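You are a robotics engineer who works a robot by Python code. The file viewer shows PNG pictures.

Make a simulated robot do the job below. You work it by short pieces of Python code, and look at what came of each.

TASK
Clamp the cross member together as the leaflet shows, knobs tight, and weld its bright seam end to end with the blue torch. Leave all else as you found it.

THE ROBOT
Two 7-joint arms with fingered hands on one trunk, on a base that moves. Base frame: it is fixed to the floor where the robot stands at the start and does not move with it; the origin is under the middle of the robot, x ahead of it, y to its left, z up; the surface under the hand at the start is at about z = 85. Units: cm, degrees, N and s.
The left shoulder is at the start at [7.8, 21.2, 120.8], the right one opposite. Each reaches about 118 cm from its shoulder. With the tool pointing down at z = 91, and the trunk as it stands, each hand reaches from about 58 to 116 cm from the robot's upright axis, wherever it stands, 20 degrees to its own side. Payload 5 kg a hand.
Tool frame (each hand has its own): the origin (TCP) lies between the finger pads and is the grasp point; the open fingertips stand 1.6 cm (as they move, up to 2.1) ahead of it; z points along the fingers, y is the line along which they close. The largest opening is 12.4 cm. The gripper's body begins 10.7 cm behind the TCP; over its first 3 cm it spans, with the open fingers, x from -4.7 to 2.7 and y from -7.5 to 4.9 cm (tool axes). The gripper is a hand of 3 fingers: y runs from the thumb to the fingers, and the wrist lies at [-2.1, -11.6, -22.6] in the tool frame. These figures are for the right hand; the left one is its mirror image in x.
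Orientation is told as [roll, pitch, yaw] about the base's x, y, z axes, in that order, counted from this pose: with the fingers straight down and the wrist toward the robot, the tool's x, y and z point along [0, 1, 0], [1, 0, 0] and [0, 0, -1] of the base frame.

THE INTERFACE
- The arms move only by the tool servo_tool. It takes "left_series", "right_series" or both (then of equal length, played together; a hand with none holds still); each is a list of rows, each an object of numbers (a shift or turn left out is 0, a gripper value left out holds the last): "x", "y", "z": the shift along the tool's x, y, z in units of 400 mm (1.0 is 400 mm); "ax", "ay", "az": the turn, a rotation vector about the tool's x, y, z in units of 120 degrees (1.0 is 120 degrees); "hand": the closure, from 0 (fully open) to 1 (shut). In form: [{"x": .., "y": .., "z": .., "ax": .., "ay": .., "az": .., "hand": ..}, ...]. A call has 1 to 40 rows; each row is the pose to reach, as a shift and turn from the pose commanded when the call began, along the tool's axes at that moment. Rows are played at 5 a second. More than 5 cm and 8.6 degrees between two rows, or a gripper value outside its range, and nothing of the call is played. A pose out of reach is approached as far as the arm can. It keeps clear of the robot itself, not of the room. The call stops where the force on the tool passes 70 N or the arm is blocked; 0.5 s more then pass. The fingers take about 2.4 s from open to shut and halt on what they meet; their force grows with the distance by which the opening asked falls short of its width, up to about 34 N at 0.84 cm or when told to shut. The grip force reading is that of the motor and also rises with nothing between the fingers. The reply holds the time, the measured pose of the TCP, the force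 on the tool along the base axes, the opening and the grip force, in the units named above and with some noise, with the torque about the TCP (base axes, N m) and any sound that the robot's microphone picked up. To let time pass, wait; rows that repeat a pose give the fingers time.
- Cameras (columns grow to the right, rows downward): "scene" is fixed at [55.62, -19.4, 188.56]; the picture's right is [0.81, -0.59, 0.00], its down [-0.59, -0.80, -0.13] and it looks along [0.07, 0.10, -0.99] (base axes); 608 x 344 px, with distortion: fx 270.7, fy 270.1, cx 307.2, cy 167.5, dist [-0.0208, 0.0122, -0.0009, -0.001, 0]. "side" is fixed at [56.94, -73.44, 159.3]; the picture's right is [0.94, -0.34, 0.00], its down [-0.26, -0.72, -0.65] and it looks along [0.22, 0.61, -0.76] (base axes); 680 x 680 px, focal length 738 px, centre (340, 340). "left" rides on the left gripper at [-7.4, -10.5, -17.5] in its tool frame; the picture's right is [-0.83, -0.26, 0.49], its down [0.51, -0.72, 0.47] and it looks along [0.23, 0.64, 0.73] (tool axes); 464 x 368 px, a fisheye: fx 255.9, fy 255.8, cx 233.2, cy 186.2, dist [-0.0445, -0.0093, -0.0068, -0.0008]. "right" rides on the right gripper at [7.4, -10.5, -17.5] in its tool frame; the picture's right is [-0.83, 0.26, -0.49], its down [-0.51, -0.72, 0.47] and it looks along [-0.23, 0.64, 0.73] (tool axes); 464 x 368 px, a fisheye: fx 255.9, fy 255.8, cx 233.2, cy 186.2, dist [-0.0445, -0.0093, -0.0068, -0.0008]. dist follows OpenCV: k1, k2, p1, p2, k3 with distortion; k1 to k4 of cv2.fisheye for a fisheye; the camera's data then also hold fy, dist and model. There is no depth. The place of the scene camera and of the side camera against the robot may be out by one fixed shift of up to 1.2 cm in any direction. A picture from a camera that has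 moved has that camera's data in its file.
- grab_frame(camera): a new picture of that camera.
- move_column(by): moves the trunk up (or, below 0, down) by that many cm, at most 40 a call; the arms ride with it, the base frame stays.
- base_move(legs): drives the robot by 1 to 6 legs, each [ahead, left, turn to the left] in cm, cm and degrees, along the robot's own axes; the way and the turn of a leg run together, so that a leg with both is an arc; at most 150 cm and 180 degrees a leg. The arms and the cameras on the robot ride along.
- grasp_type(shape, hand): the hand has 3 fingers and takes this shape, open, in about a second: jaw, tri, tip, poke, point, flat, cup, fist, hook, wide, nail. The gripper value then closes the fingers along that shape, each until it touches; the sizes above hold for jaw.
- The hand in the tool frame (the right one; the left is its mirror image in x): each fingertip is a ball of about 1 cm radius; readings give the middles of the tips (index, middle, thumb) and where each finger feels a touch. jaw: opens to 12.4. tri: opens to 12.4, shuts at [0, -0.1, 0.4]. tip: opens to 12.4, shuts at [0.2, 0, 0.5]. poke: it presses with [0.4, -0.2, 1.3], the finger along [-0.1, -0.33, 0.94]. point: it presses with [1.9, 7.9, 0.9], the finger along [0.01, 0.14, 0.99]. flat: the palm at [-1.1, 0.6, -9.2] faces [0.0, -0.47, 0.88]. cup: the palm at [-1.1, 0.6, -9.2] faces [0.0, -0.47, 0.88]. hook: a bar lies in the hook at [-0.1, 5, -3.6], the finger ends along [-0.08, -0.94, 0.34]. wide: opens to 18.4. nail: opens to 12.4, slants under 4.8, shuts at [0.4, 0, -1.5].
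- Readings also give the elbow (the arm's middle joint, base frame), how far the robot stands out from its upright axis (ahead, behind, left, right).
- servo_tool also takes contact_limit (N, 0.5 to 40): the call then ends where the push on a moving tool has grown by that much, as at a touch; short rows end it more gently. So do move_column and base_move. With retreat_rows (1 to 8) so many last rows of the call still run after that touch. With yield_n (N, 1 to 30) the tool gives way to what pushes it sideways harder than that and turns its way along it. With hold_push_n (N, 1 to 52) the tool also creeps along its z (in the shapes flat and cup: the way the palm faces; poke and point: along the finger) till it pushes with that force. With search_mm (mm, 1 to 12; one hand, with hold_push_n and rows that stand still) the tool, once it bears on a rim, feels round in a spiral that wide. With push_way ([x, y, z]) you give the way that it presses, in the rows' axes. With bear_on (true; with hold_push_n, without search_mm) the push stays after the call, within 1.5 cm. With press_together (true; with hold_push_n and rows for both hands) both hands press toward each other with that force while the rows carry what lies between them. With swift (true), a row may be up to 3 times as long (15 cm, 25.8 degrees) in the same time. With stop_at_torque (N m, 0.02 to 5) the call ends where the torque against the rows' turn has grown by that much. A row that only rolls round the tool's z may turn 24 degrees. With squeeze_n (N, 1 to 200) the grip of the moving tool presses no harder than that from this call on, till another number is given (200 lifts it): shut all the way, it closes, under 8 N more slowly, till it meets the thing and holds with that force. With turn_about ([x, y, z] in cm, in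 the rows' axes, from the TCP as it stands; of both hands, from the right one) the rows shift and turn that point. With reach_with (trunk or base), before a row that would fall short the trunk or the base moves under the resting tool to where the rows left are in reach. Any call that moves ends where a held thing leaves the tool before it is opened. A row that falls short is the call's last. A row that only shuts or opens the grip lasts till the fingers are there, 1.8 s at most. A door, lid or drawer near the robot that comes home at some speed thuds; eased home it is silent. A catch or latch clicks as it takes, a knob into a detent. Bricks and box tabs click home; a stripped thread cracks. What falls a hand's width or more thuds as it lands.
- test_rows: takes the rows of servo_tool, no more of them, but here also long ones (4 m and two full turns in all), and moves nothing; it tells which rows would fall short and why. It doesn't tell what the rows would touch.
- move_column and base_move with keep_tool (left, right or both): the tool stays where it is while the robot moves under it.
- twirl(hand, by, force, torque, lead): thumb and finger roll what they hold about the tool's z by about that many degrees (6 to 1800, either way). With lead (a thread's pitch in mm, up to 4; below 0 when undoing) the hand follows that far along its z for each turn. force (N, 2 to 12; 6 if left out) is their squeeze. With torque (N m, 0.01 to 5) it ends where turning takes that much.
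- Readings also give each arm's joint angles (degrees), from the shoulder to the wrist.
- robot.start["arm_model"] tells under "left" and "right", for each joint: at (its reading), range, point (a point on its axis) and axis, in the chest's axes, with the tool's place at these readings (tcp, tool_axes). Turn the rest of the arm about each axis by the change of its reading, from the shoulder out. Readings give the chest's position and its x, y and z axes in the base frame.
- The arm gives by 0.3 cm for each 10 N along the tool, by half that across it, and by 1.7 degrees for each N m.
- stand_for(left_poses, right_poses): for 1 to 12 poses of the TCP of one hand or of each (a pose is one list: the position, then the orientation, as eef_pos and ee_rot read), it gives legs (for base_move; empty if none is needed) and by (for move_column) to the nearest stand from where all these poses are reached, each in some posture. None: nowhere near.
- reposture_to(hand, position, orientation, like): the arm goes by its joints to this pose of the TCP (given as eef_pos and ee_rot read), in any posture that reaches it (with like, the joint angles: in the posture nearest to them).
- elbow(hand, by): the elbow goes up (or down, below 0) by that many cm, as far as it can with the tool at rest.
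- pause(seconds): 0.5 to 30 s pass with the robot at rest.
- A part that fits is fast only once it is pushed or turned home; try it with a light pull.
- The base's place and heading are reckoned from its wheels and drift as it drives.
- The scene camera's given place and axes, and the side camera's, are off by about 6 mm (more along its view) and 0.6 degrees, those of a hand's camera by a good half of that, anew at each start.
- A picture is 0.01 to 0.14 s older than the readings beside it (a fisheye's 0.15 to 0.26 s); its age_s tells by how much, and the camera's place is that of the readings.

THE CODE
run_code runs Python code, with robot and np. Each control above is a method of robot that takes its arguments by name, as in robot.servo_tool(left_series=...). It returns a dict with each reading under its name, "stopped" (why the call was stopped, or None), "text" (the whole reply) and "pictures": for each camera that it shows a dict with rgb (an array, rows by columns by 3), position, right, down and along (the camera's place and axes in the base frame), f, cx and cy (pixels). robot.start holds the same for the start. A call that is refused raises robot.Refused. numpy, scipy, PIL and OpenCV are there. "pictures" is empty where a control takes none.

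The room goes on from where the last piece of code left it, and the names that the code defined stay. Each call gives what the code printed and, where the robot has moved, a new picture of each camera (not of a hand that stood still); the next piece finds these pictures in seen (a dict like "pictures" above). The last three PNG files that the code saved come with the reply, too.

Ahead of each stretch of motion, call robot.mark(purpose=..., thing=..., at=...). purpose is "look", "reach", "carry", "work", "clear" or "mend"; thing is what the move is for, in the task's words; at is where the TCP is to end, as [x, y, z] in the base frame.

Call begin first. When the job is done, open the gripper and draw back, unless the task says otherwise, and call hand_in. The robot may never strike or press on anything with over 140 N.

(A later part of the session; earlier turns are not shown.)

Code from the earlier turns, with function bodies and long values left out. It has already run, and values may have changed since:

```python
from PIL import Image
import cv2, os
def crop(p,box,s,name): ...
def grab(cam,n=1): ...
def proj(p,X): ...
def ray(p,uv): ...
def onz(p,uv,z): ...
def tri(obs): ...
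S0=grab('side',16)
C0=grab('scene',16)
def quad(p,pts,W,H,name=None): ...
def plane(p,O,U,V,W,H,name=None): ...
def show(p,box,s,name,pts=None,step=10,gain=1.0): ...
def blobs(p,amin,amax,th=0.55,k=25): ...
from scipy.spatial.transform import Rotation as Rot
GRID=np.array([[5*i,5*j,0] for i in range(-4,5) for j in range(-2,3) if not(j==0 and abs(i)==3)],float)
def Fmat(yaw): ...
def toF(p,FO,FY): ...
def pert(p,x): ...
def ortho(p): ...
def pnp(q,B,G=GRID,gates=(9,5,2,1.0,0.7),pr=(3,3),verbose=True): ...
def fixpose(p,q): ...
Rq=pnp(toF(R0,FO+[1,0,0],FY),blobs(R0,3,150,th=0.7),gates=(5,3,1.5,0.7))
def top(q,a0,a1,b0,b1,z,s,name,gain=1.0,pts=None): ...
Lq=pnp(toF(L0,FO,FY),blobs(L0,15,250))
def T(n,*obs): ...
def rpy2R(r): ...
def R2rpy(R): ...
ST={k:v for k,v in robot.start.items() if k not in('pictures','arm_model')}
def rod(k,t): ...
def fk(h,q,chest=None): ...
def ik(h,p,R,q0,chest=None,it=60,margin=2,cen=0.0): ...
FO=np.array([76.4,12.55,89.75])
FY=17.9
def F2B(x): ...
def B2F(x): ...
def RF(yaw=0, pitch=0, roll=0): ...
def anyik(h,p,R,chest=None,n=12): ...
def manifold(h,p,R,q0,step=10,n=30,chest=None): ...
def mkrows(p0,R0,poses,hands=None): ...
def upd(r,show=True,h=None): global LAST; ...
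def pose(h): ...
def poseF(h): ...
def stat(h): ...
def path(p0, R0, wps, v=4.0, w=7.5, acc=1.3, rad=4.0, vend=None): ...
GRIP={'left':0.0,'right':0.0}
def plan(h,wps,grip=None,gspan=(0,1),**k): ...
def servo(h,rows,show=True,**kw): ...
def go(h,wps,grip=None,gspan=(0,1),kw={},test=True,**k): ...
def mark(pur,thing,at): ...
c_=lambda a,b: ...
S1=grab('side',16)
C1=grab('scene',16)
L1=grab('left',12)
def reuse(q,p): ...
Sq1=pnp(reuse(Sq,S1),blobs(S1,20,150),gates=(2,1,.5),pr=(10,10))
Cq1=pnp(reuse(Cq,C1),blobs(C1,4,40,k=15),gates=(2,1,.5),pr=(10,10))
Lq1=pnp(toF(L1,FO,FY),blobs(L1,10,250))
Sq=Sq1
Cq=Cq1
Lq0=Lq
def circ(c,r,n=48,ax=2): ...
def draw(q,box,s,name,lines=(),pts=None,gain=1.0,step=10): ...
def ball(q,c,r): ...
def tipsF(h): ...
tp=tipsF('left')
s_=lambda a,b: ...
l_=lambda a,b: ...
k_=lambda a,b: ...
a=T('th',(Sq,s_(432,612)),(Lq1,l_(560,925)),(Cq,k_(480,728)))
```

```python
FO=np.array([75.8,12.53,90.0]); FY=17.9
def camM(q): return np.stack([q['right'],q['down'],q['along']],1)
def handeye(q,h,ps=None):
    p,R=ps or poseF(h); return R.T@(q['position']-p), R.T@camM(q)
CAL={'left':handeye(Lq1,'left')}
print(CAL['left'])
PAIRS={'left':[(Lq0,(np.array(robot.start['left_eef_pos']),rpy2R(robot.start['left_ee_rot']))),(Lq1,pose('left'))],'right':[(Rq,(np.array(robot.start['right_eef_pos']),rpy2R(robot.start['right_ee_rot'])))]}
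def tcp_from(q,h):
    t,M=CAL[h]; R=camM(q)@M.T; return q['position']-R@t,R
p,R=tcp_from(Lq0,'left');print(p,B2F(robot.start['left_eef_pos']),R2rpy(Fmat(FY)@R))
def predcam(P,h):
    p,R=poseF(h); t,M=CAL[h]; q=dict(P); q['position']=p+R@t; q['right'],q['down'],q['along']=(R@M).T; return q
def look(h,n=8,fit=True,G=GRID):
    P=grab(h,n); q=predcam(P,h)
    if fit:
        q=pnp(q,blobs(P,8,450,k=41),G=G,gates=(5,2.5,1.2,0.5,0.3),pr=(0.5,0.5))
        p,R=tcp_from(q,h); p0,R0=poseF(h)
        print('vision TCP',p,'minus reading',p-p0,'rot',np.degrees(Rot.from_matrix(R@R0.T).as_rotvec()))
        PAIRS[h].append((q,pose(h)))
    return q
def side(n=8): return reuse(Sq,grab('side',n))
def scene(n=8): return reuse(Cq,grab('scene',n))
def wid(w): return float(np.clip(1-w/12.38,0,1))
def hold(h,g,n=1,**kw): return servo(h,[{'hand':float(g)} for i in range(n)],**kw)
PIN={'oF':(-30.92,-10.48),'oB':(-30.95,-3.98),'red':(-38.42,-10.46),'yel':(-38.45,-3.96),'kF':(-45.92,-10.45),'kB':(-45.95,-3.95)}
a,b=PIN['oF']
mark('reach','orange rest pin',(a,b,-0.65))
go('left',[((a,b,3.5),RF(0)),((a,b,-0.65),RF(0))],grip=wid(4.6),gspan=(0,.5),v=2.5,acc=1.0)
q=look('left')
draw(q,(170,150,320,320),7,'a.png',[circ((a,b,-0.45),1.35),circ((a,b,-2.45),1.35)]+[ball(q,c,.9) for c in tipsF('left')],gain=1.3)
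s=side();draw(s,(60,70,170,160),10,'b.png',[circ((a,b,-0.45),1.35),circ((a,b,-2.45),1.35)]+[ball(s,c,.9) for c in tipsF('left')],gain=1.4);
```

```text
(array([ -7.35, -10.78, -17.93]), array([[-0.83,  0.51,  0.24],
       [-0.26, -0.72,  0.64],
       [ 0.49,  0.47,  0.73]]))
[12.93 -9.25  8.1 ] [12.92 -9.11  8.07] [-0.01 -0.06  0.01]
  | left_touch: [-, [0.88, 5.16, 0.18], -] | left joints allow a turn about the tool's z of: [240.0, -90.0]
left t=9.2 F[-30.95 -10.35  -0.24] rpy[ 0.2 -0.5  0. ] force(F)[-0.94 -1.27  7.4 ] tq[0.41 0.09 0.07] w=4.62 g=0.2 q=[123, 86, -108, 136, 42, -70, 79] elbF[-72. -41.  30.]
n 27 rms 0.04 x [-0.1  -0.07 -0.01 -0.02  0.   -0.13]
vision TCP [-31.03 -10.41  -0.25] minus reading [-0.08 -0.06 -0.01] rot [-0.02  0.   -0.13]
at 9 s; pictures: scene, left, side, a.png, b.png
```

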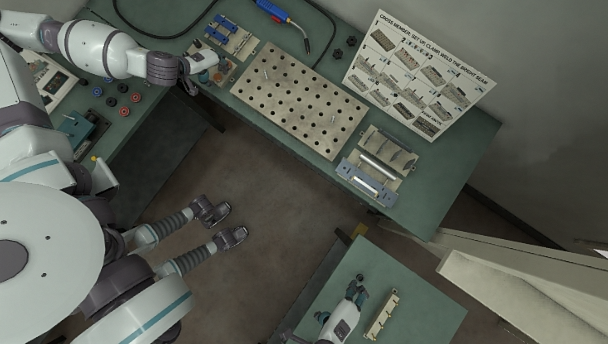

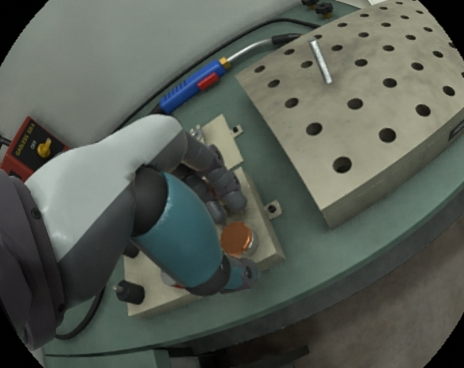

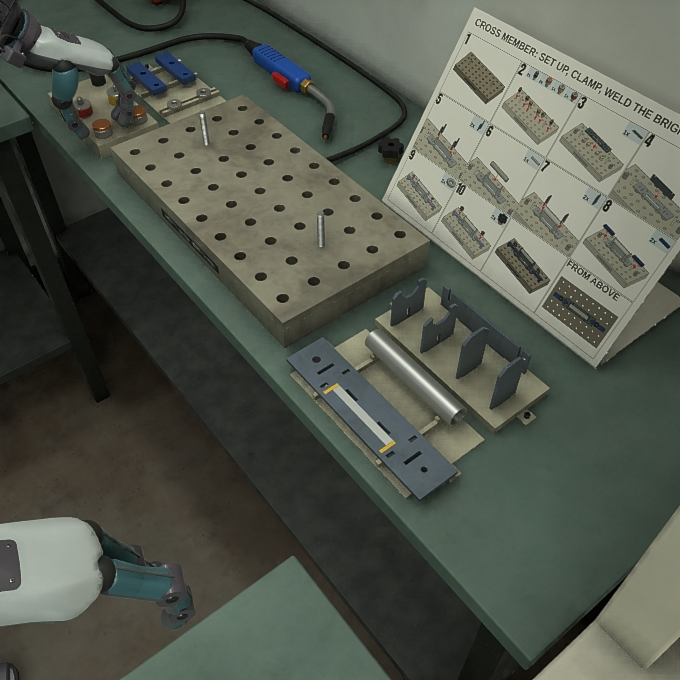

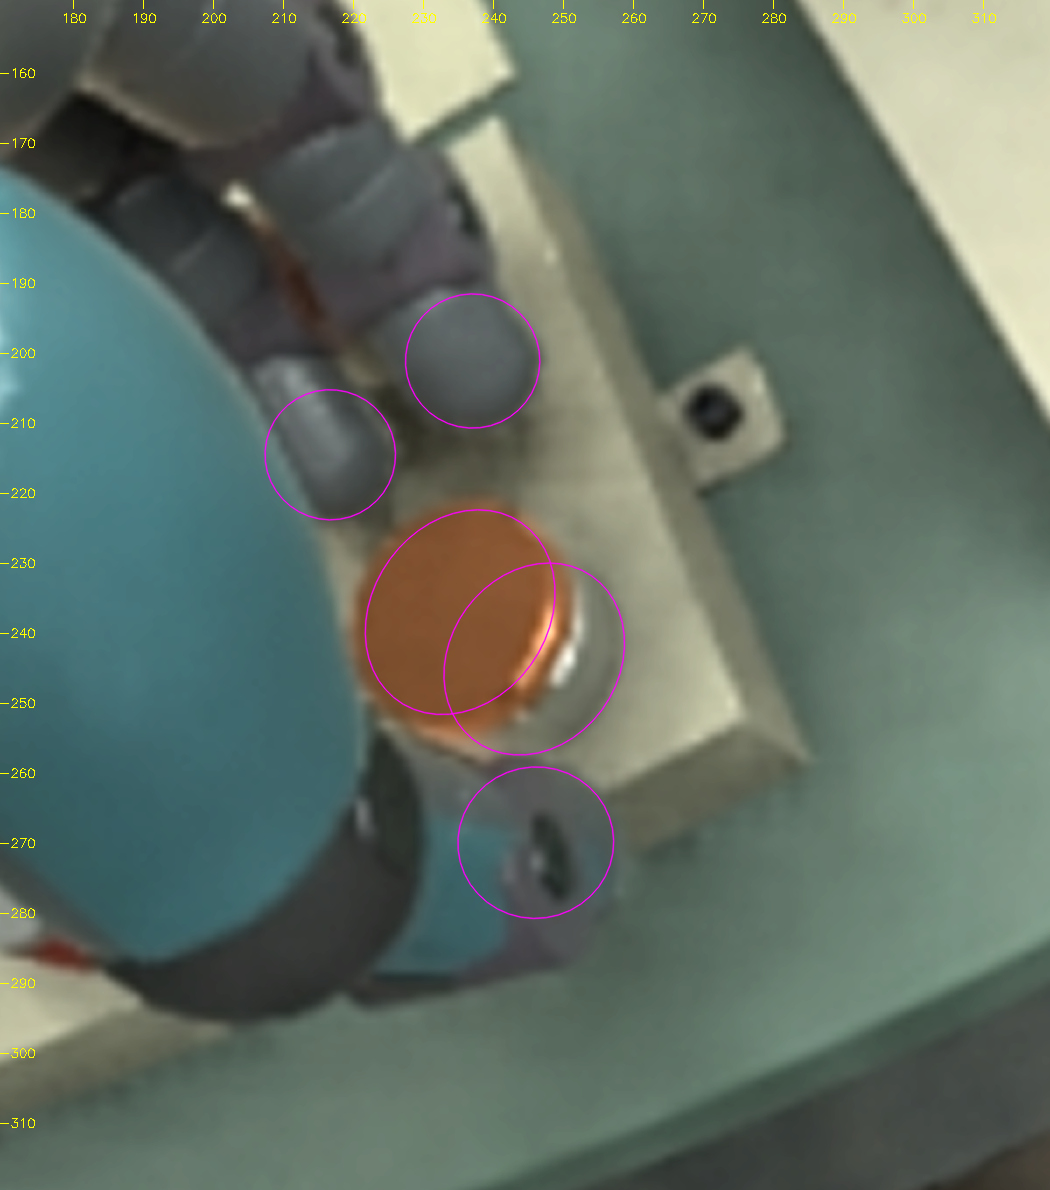

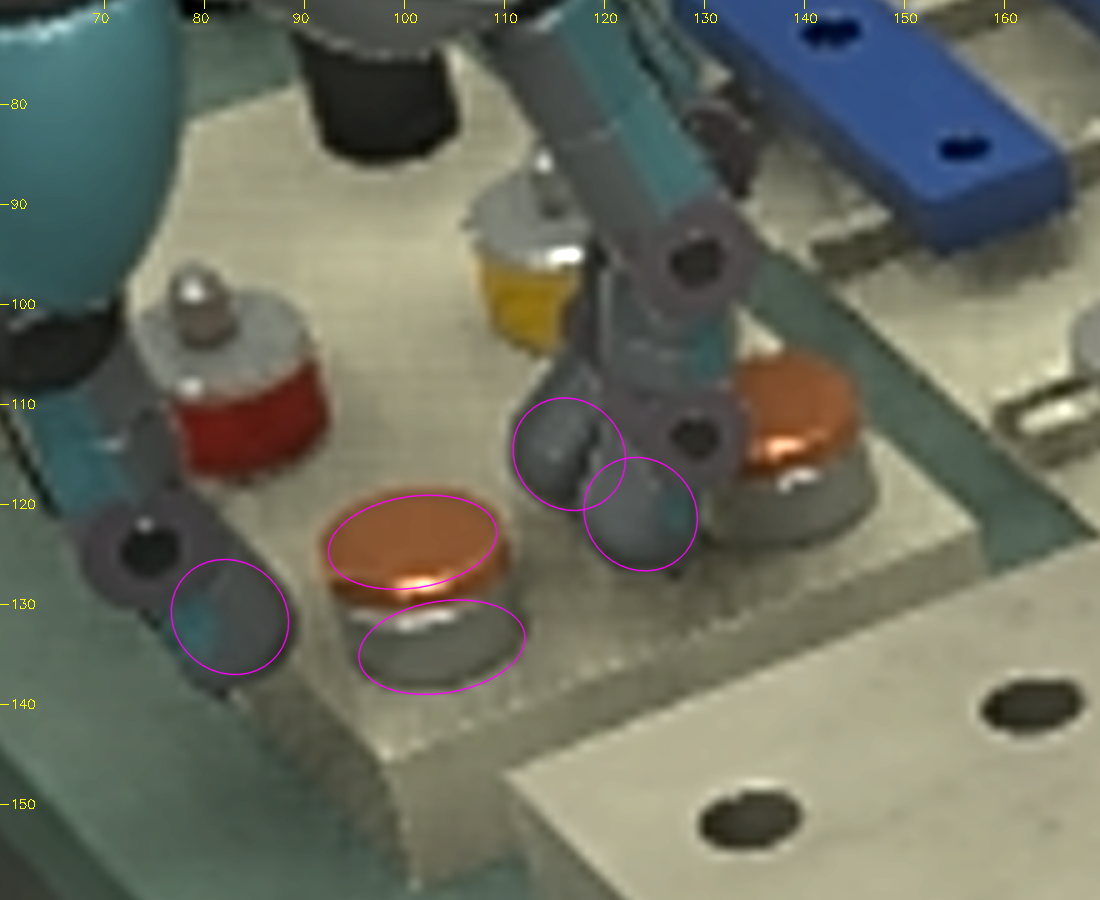

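```python
servo('left',[{'hand':wid(3.4)},{'hand':wid(3.2)},{'hand':1.0},{'hand':1.0}],squeeze_n=20)
print(ST['left_fingertips'])
q=look('left')
draw(q,(170,150,320,320),7,'a.png',[circ((a,b,-0.45),1.35),circ((a,b,-2.45),1.35)]+[ball(q,c,.9) for c in tipsF('left')],gain=1.3)
show(q,(0,110,100,200),11,'b.png',gain=1.4);
```

```text
| left_mean force: [-1.94, -0.21, 1.9] | left_touch: [[-0.82, 1.37, 0.35], [0.94, 1.37, 0.44], [0.06, -1.28, 0.31]] | right_mean force: [0.02, 0.07, 0.0] | left joints allow a turn about the tool's z of: [240.0, -90.0]
left t=11.1 F[-30.87 -10.52  -0.57] rpy[-0.1  0.1  0. ] force(F)[-0.28 -3.8   1.5 ] tq[-0.02  0.02  0.02] w=2.48 g=20.6 q=[123, 86, -108, 136, 43, -69, 79] elbF[-72. -41.  30.]
[[-1.14, 2.0, 0.3], [1.35, 1.93, 0.43], [-0.12, -2.15, 0.31]]
n 27 rms 0.06 x [-0.15 -0.03 -0.07  0.08  0.01 -0.09]
vision TCP [-31.01 -10.52  -0.63] minus reading [-0.14  0.01 -0.06] rot [ 0.08  0.01 -0.09]
at 11 s; pictures: scene, left, side, a.png, b.png
```

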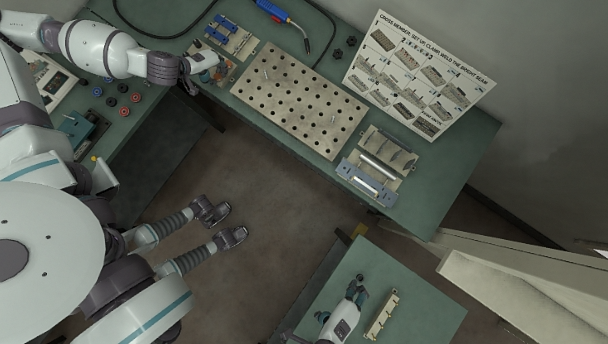

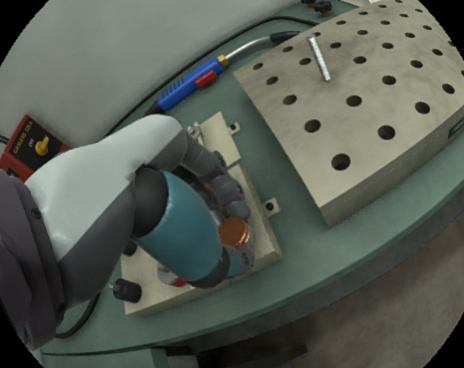

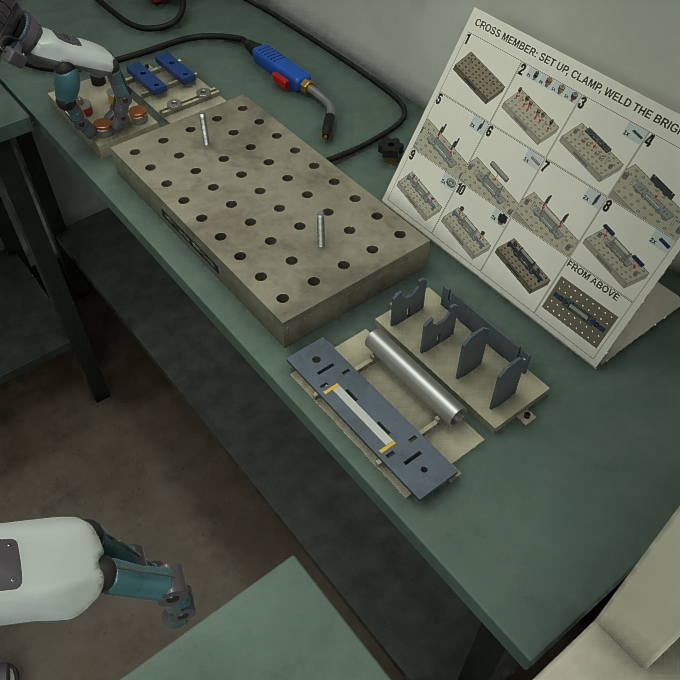

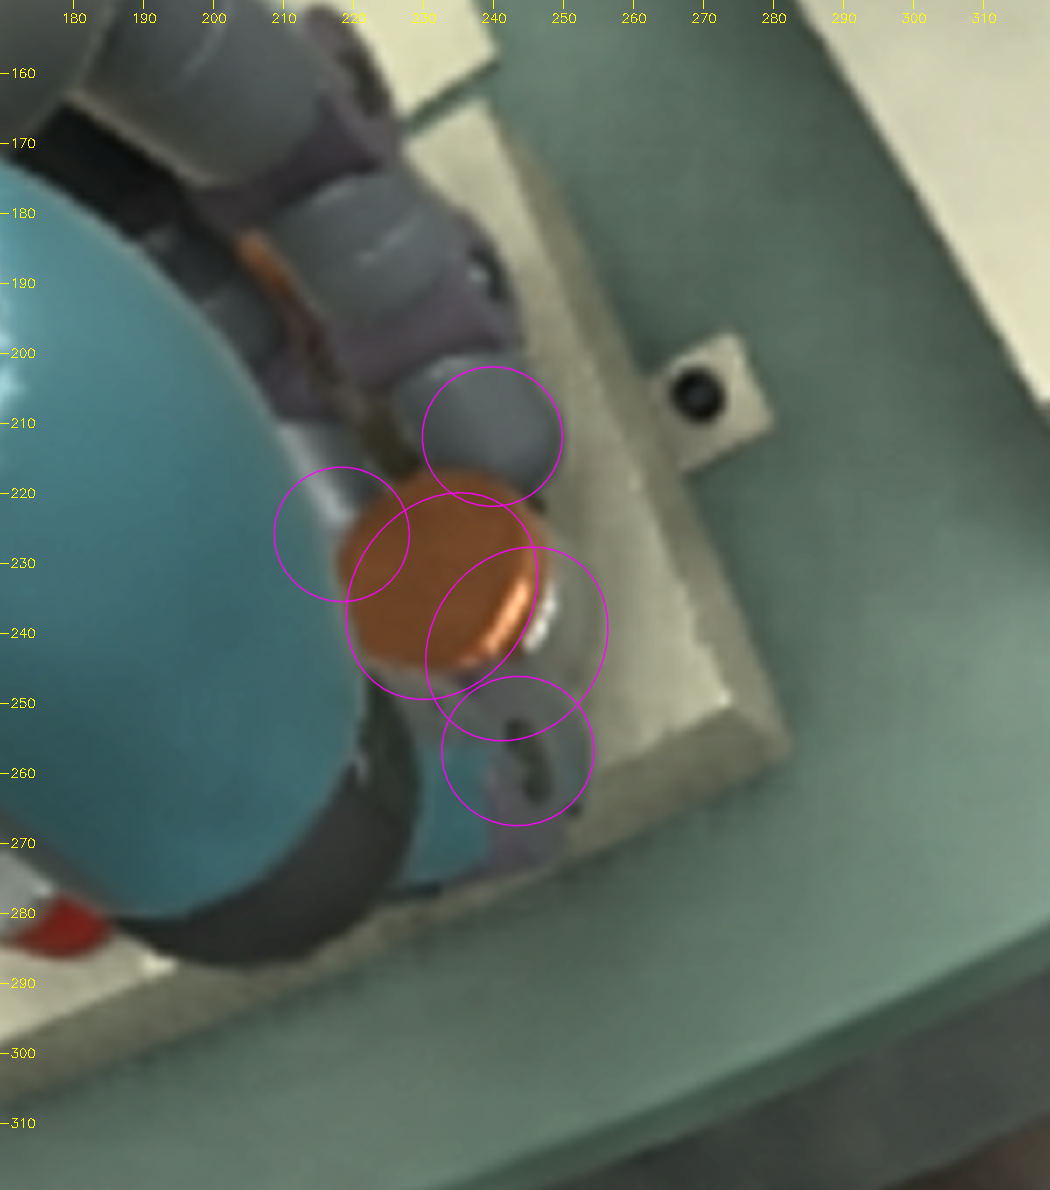

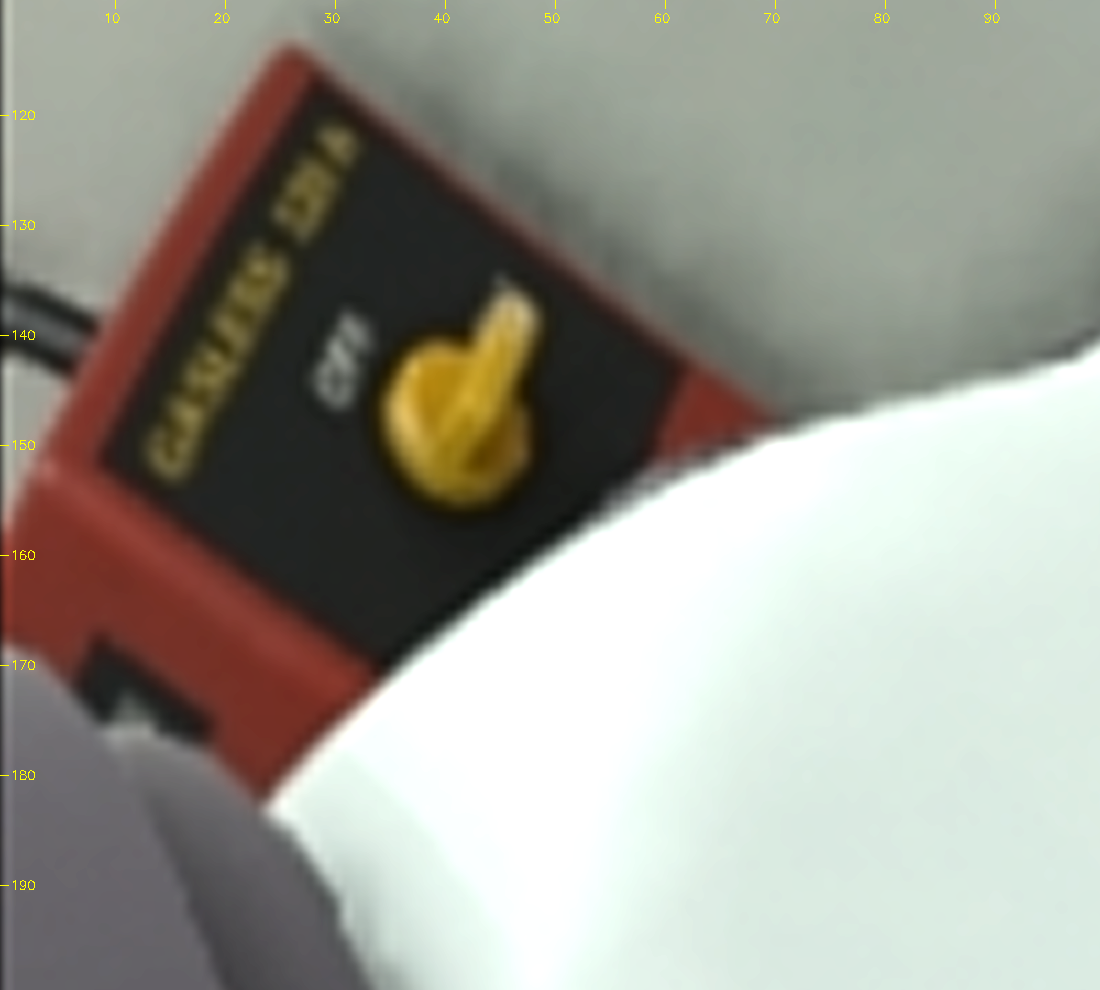

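```python
mark('carry','orange rest pin',(5,0,1.9))
go('left',[((a,b+0.1,3.2),RF(0)),((a+1,b+0.3,7),RF(0)),((-12,-8,7.5),RF(0)),((5,-0.1,7.5),RF(0)),((5,-0.1,5.0),RF(0))],rad=3,acc=0.9)
print(ST['left_fingertips'])
q=look('left'); s=side()
p,R=poseF('left')
def pinlines(c,r=1.4,hh=2.0,sh=1.5): return [circ(c,r),circ(np.array(c)-[0,0,hh],r),circ(np.array(c)-[0,0,hh+sh],.78)]
def boxat(q,c,w,hh=None):
    u,v=np.round(proj(q,np.array(c,float))).astype(int); hh=hh or w; return (u-w,v-hh,u+w,v+hh)
c=p+[0,0.1,0.15]
draw(q,boxat(q,p,60),9,'a.png',pinlines(c)+[circ((5,0,0),.8)],gain=1.3)
draw(s,boxat(s,p-[0,0,2],40),14,'b.png',pinlines(c)+[circ((5,0,0),.8)],gain=1.5);
```

```text
| left_touch: [[-0.9, 1.39, 0.38], [0.97, 1.4, 0.37], [-0.04, -1.35, 0.34]] | left joints allow a turn about the tool's z of: [240.0, -90.0]
left t=14.7 F[4.97 0.21 4.85] rpy[-0.1  0.1  0.2] force(F)[ 0.44  0.7  -1.2 ] tq[-0.04  0.01 -0.02] w=2.47 g=19.8 q=[127, 36, -103, 108, 55, -81, 96] elbF[-41. -15.  35.]
[[-1.14, 2.0, 0.3], [1.31, 2.09, 0.44], [-0.17, -2.0, 0.31]]
n 27 rms 0.08 x [-0.13 -0.2  -0.08 -0.1   0.12 -0.19]
vision TCP [4.84 0.01 4.77] minus reading [-0.13 -0.21 -0.08] rot [-0.1   0.12 -0.19]
at 15 s; pictures: scene, left, side, a.png, b.png
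```

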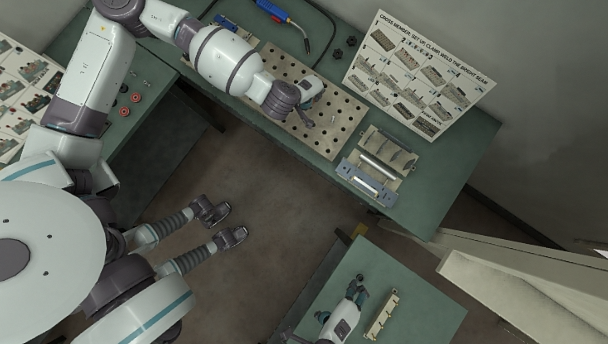

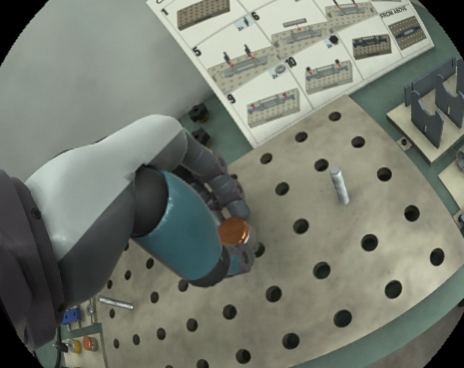

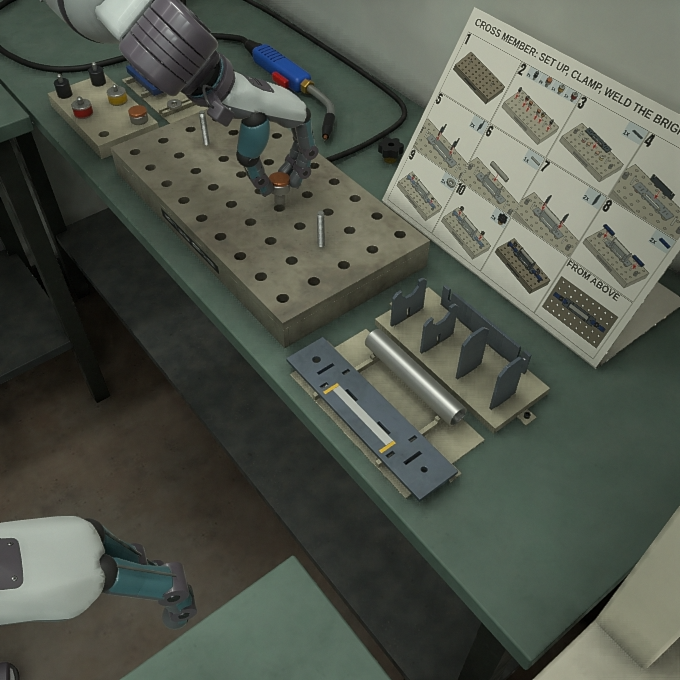

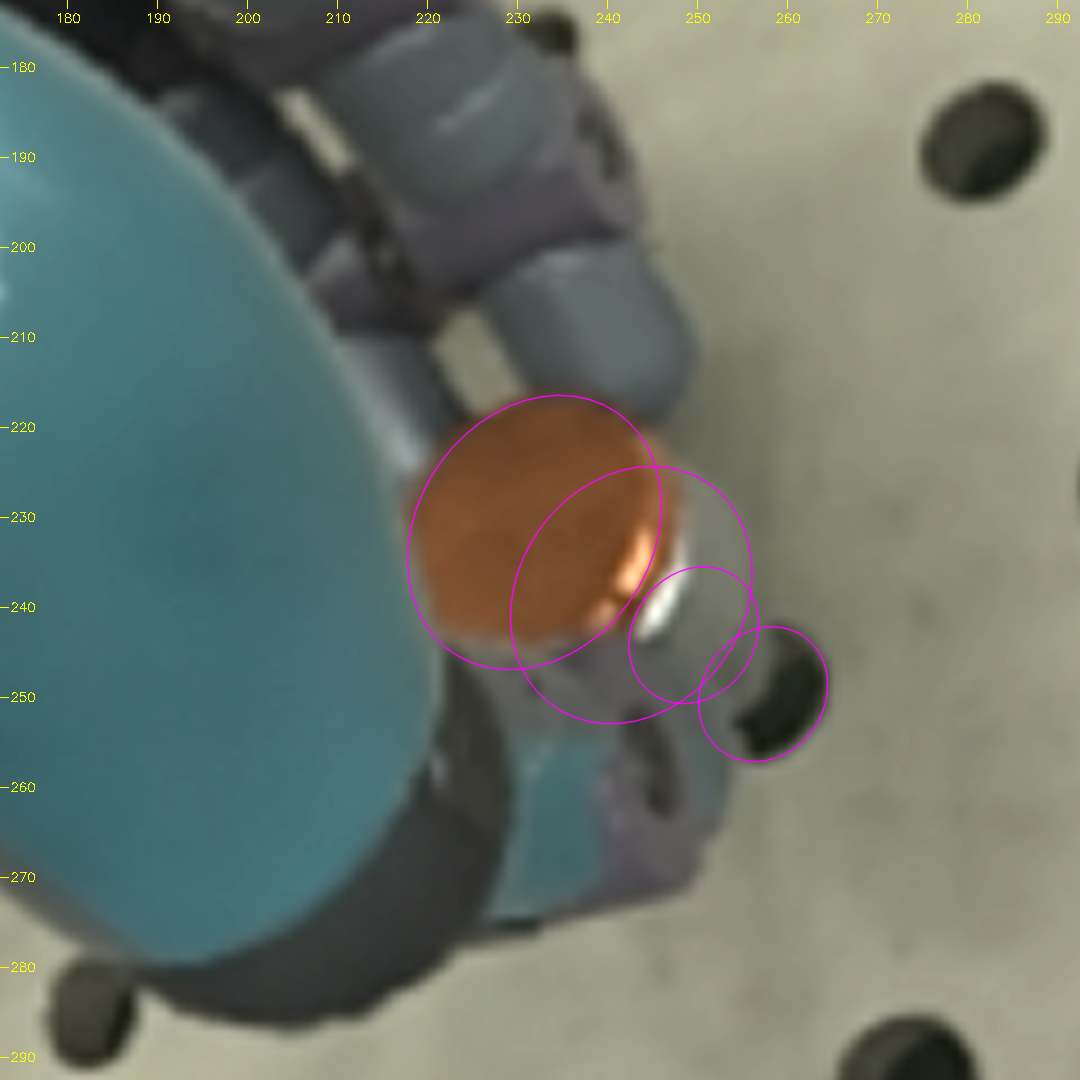

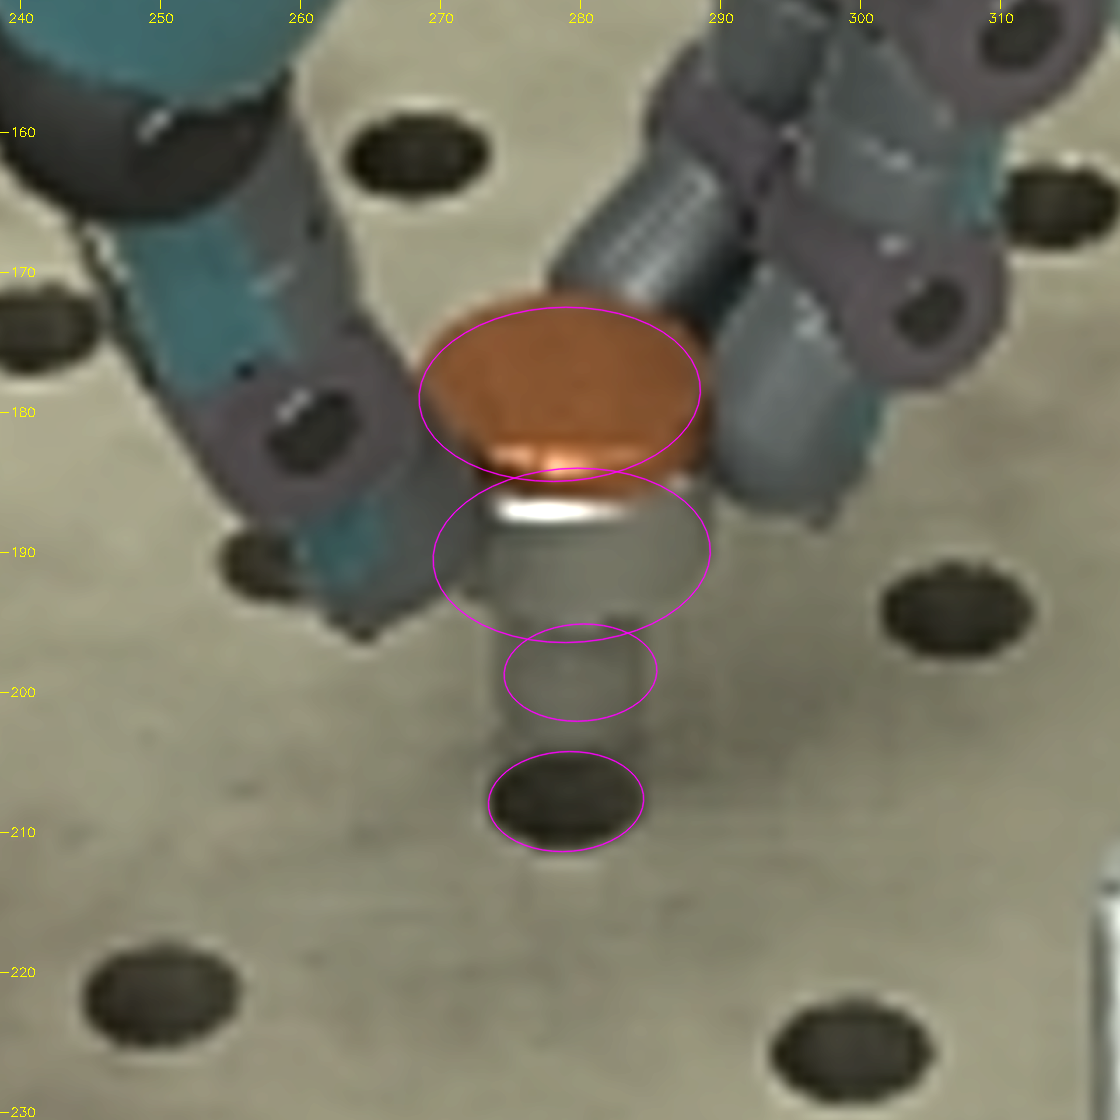

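```python
def rel(h,ds,hands=None):
    p0,R0=pose(h)
    return mkrows(p0,R0,[(p0+Fmat(FY)@np.array(d,float),R0) for d in ds],hands)
servo('left',rel('left',[(0,-.12,-.4),(0,-.13,-.9),(0,-.13,-1.4),(0,-.13,-1.9),(0,-.13,-2.4),(0,-.13,-2.8),(0,-.13,-3.1),(0,-.13,-3.35)]),contact_limit=8)
s=side()
draw(s,boxat(s,(5,0,1),40),14,'b.png',pinlines((5,0,2))[:2],gain=1.5);
```

```text
| left_touch: [[-0.85, 1.44, 0.42], [0.89, 1.35, 0.28], [-0.04, -1.31, 0.29]] | left joints allow a turn about the tool's z of: [240.0, -90.0]
left t=16.7 F[4.97 0.07 1.71] rpy[-0.1  0.   0.1] force(F)[ 0.64 -1.26  0.2 ] tq[0.03 0.   0.01] w=2.53 g=20.2 q=[125, 36, -105, 108, 53, -80, 97] elbF[-40. -16.  34.]
at 17 s; pictures: scene, left, side, b.png
```

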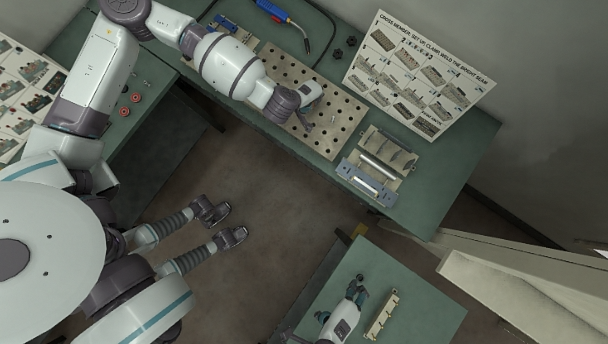

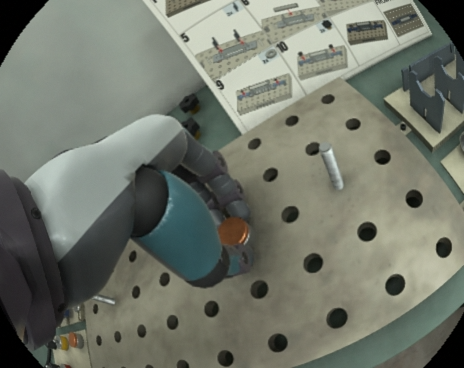

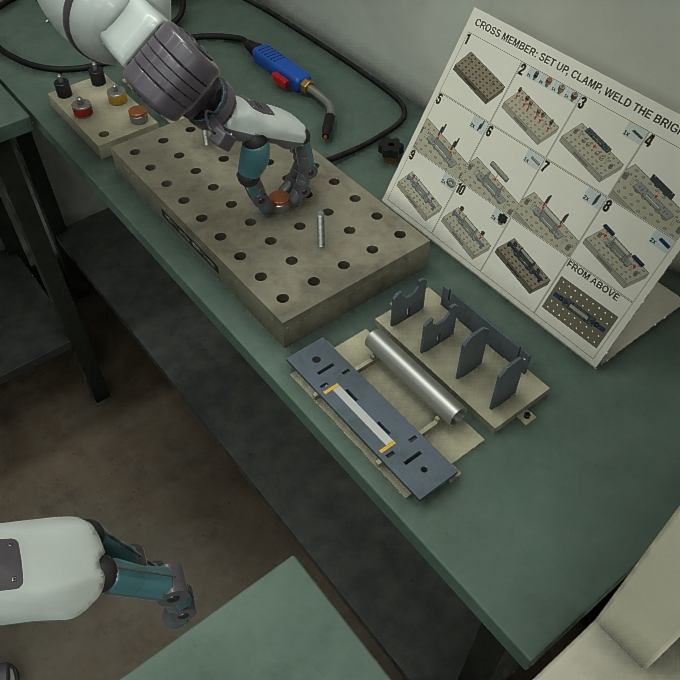

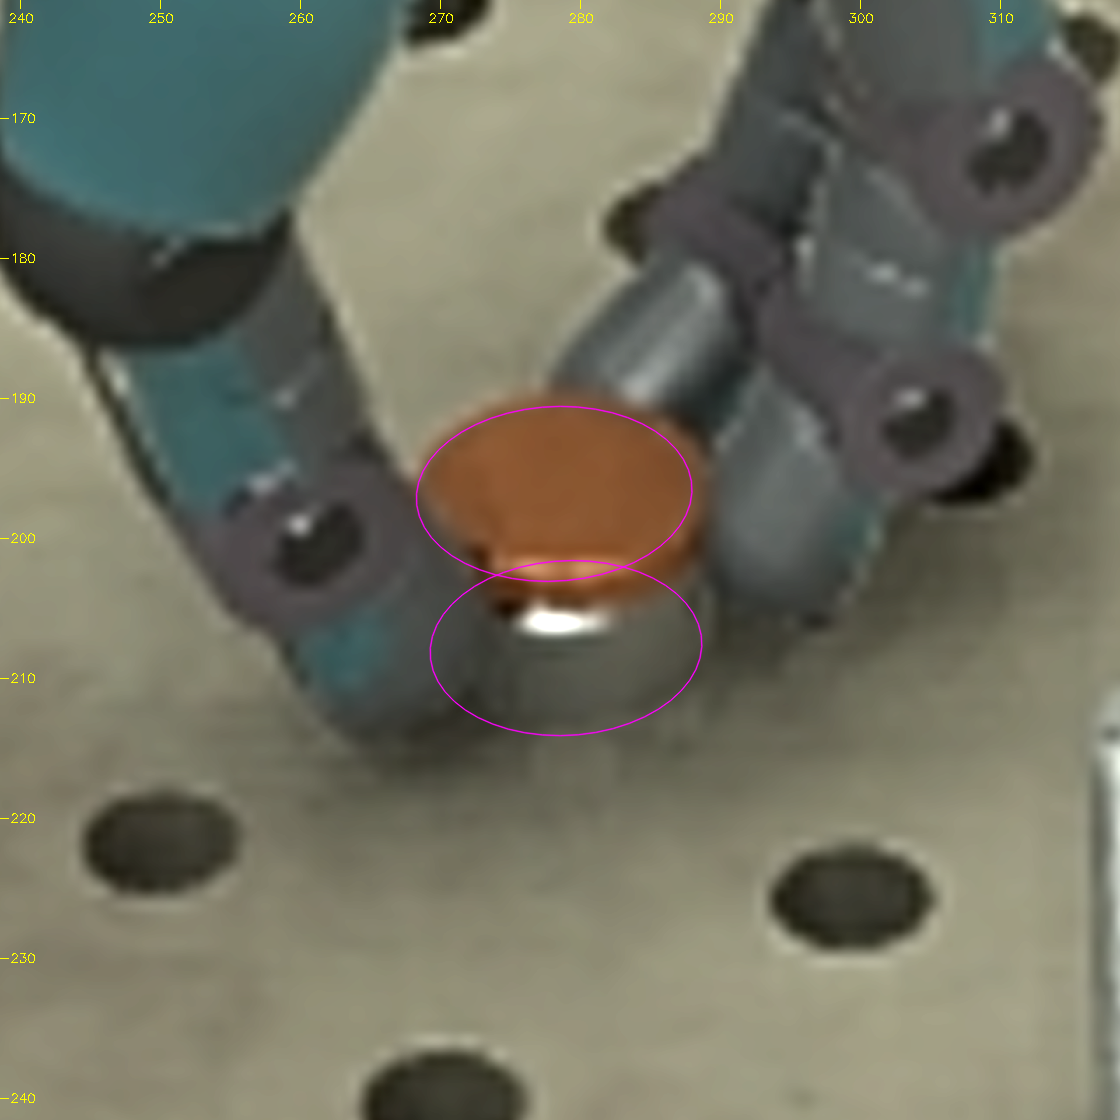

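```python
CMD={h:pose(h) for h in('left','right')}
FZ={'left':np.zeros(3),'right':np.zeros(3)}
def rowpose(p0,R0,r):
    return p0+R0@np.array([r.get(k,0) for k in'xyz'])*40, R0@Rot.from_rotvec(np.radians(np.array([r.get(k,0) for k in('ax','ay','az')])*120)).as_matrix()
def force(h,mean=True):
    f=LAST.get(h+'_mean force') if mean else None
    return np.array(f if f is not None else ST[h+'_wrist_force'],float)
def meascmd(h):
    p,R=pose(h); f=force(h); ft=R.T@f
    if np.linalg.norm(f)>2.2: p=p-R@(ft*np.array([.015,.015,.03]))
    return p,R
def sync(h,g=1.0):
    p,R=CMD[h]; pm,Rm=meascmd(h)
    CMD[h]=(p+g*(pm-p), Rot.from_rotvec(g*Rot.from_matrix(Rm@R.T).as_rotvec()).as_matrix()@R)
def cmdF(h): return B2F(CMD[h][0])
def after(h,rows,r,kw):
    if r.get('stopped') or any(k in kw for k in('hold_push_n','yield_n','turn_about')): sync(h,1.0)
    else:
        CMD[h]=rowpose(*CMD[h],rows[-1])
        d=np.linalg.norm(meascmd(h)[0]-CMD[h][0])
        if np.linalg.norm(force(h))<3: sync(h,0.3 if d<0.4 else 1.0)
        if d>0.3: print('cmd-meas gap',d)
    g=[x['hand'] for x in rows if 'hand' in x]
    if g: GRIP[h]=g[-1]
def servo(h,rows,show=True,**kw):
    r=upd(robot.servo_tool(**{h+'_series':rows},**kw),show,h); after(h,rows,r,kw); return r
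def plan(h,wps,grip=None,gspan=(0,1),**k):
    p0,R0=CMD[h]
    ps=path(p0,R0,[(F2B(a),b if b is not None else R0) for a,b in wps],**k)
    hs=None
    if grip is not None:
        u=np.clip(((np.arange(len(ps))+1)/len(ps)-gspan[0])/(gspan[1]-gspan[0]),0,1); hs=GRIP[h]+(grip-GRIP[h])*u
    return mkrows(p0,R0,ps,hs)
def rel(h,ds,hands=None):
    p0,R0=CMD[h]
    return mkrows(p0,R0,[(p0+Fmat(FY)@np.array(d,float),R0) for d in ds],hands)
def ab(h,ps,R=None,hands=None):
    p0,R0=CMD[h]
    return mkrows(p0,R0,[(F2B(d),R0 if R is None else R) for d in ps],hands)
servo('left',rel('left',[(0,-.04,-.15),(0,-.06,-.3),(0,-.06,-.45)]),contact_limit=7)
```

```text
STOPPED: stopped in row 3 (left hand): the force on the tool changed by as much as was asked; the commanded pose now lies on the row's line, as far along as the tool got
  | left_touch: [[-0.86, 1.48, 0.2], [0.8, 1.36, 0.36], [0.0, -1.31, 0.31]] | left joints allow a turn about the tool's z of: [240.0, -90.0] | stopped in row 3 (left hand): the force on the tool changed by as much as was asked; the commanded pose now lies on the row's line, as far along as the tool got
left t=18.1 F[4.94 0.03 1.64] rpy[-0.2 -0.5  0.1] force(F)[0.79 0.17 1.  ] tq[ 0.04 -0.01  0.02] w=2.57 g=20.3 q=[125, 36, -105, 108, 52, -80, 98] elbF[-41. -16.  33.]
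at 18 s; pictures: scene, side
```

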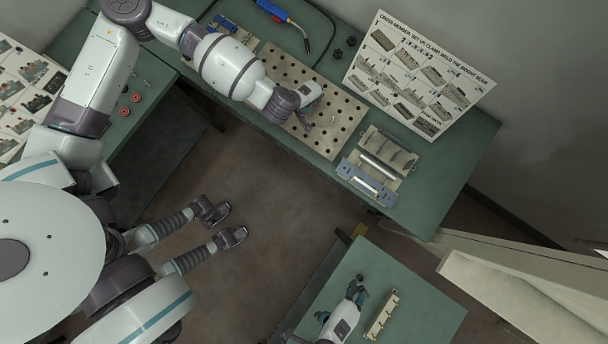

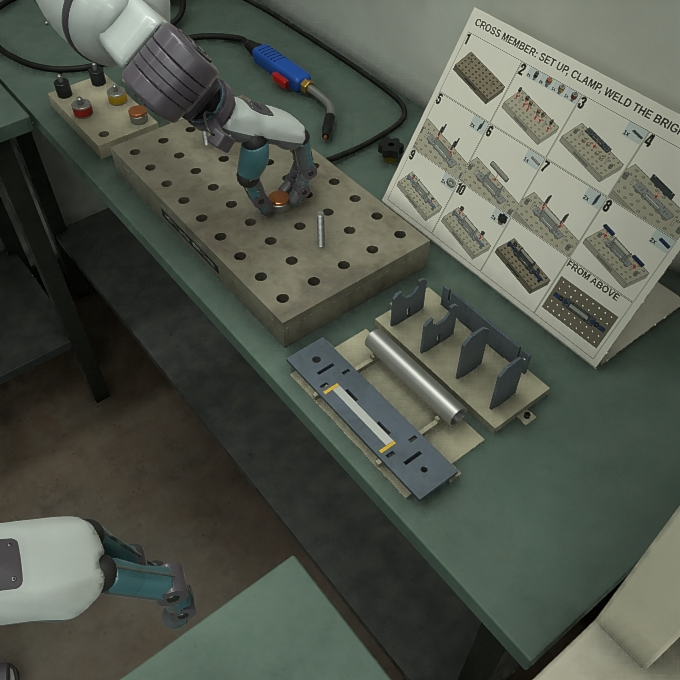

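```python
def release_and_go(h,wps,w,nopen=2,pur=None,**k):
    # open in place, then flow on
    hold(h,wid(w),nopen,show=False)
def pickpin(key,name,zg=-0.65,w=3.9,z_arc=9.0):
    a,b=PIN[key]; b-=0.18; a+=0.05
    p=cmdF('left')
    mark('clear',CUR[0],(p[0],p[1],p[2]+4))
    hold('left',wid(w),2,show=False)
    mark('reach',name,(a,b,zg)); CUR[0]=name
    go('left',[((p[0],p[1],z_arc),RF(0)),((a,b,z_arc),RF(0)),((a,b,zg),RF(0))],rad=4,acc=1.0)
    f=force('left')
    if np.linalg.norm(f)>4 or 'left_touch' in LAST['text']: raise Exception('touch on the way in')
    servo('left',[{'hand':1.0},{'hand':1.0}],squeeze_n=20)
def carrypin(at,zh=4.9,db=-0.05,z_arc=10.7):
    p=cmdF('left')
    mark('carry',CUR[0],(at,0,zh-3.2))
    go('left',[((p[0],p[1],z_arc),RF(0)),((at,db,z_arc),RF(0)),((at,db,zh),RF(0))],rad=4,acc=0.9)
def checkpin(at,r=1.4,hh=2.0,dz=0.3):
    q=look('left'); s=side(); p,R=tcp_from(q,'left')
    c=np.array([at,0,p[2]+dz]); L=pinlines(c,r,hh,2.0)+[circ((at,0,0),.8)]
    draw(q,boxat(q,p,45),11,'a.png',L,gain=1.4)
    draw(s,boxat(s,p-[0,0,2],32),16,'b.png',L,gain=1.7)
    return q,s
CUR=['orange rest pin']
pickpin('oB','second orange rest pin')
carrypin(-5)
q,s=checkpin(-5)
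```

```text
| left joints allow a turn about the tool's z of: [230.0, -100.0]
left t=23.2 F[-30.95  -4.4   -0.67] rpy[0.2 0.5 0.1] force(F)[0.6  0.54 0.6 ] tq[-0.03 -0.01  0.03] w=3.69 g=0.0 q=[126, 81, -110, 128, 47, -67, 76] elbF[-70. -37.  31.]
  | left_mean force: [0.14, 0.06, 0.03] | left_touch: [[-0.91, 1.35, 0.52], [0.94, 1.7, 0.51], [0.16, -1.1, 0.31]] | right_mean force: [-0.07, 0.02, 0.1] | left joints allow a turn about the tool's z of: [230.0, -100.0]
left t=24.7 F[-30.96  -4.41  -0.67] rpy[0.2 0.5 0.1] force(F)[-0.16  0.16  0.4 ] tq[ 0.03  0.01 -0.02] w=2.14 g=14.1 q=[126, 81, -110, 128, 47, -67, 76] elbF[-70. -37.  31.]
  | left_touch: [[-0.87, 1.49, 0.6], [0.96, 1.57, 0.47], [0.14, -1.18, 0.37]] | left joints allow a turn about the tool's z of: [240.0, -90.0]
left t=28.1 F[-5.05  0.    4.94] rpy[0.2 0.3 0.2] force(F)[ 0.86 -0.28 -1.3 ] tq[ 0.   -0.03 -0.02] w=2.08 g=19.6 q=[128, 48, -104, 116, 54, -79, 92] elbF[-50. -19.  35.]
n 28 rms 0.06 x [-0.12 -0.03  0.17 -0.05 -0.   -0.18]
vision TCP [-5.14 -0.02  5.1 ] minus reading [-0.08 -0.03  0.16] rot [-0.05 -0.   -0.18]
at 28 s; pictures: scene, left, side, a.png, b.png
```

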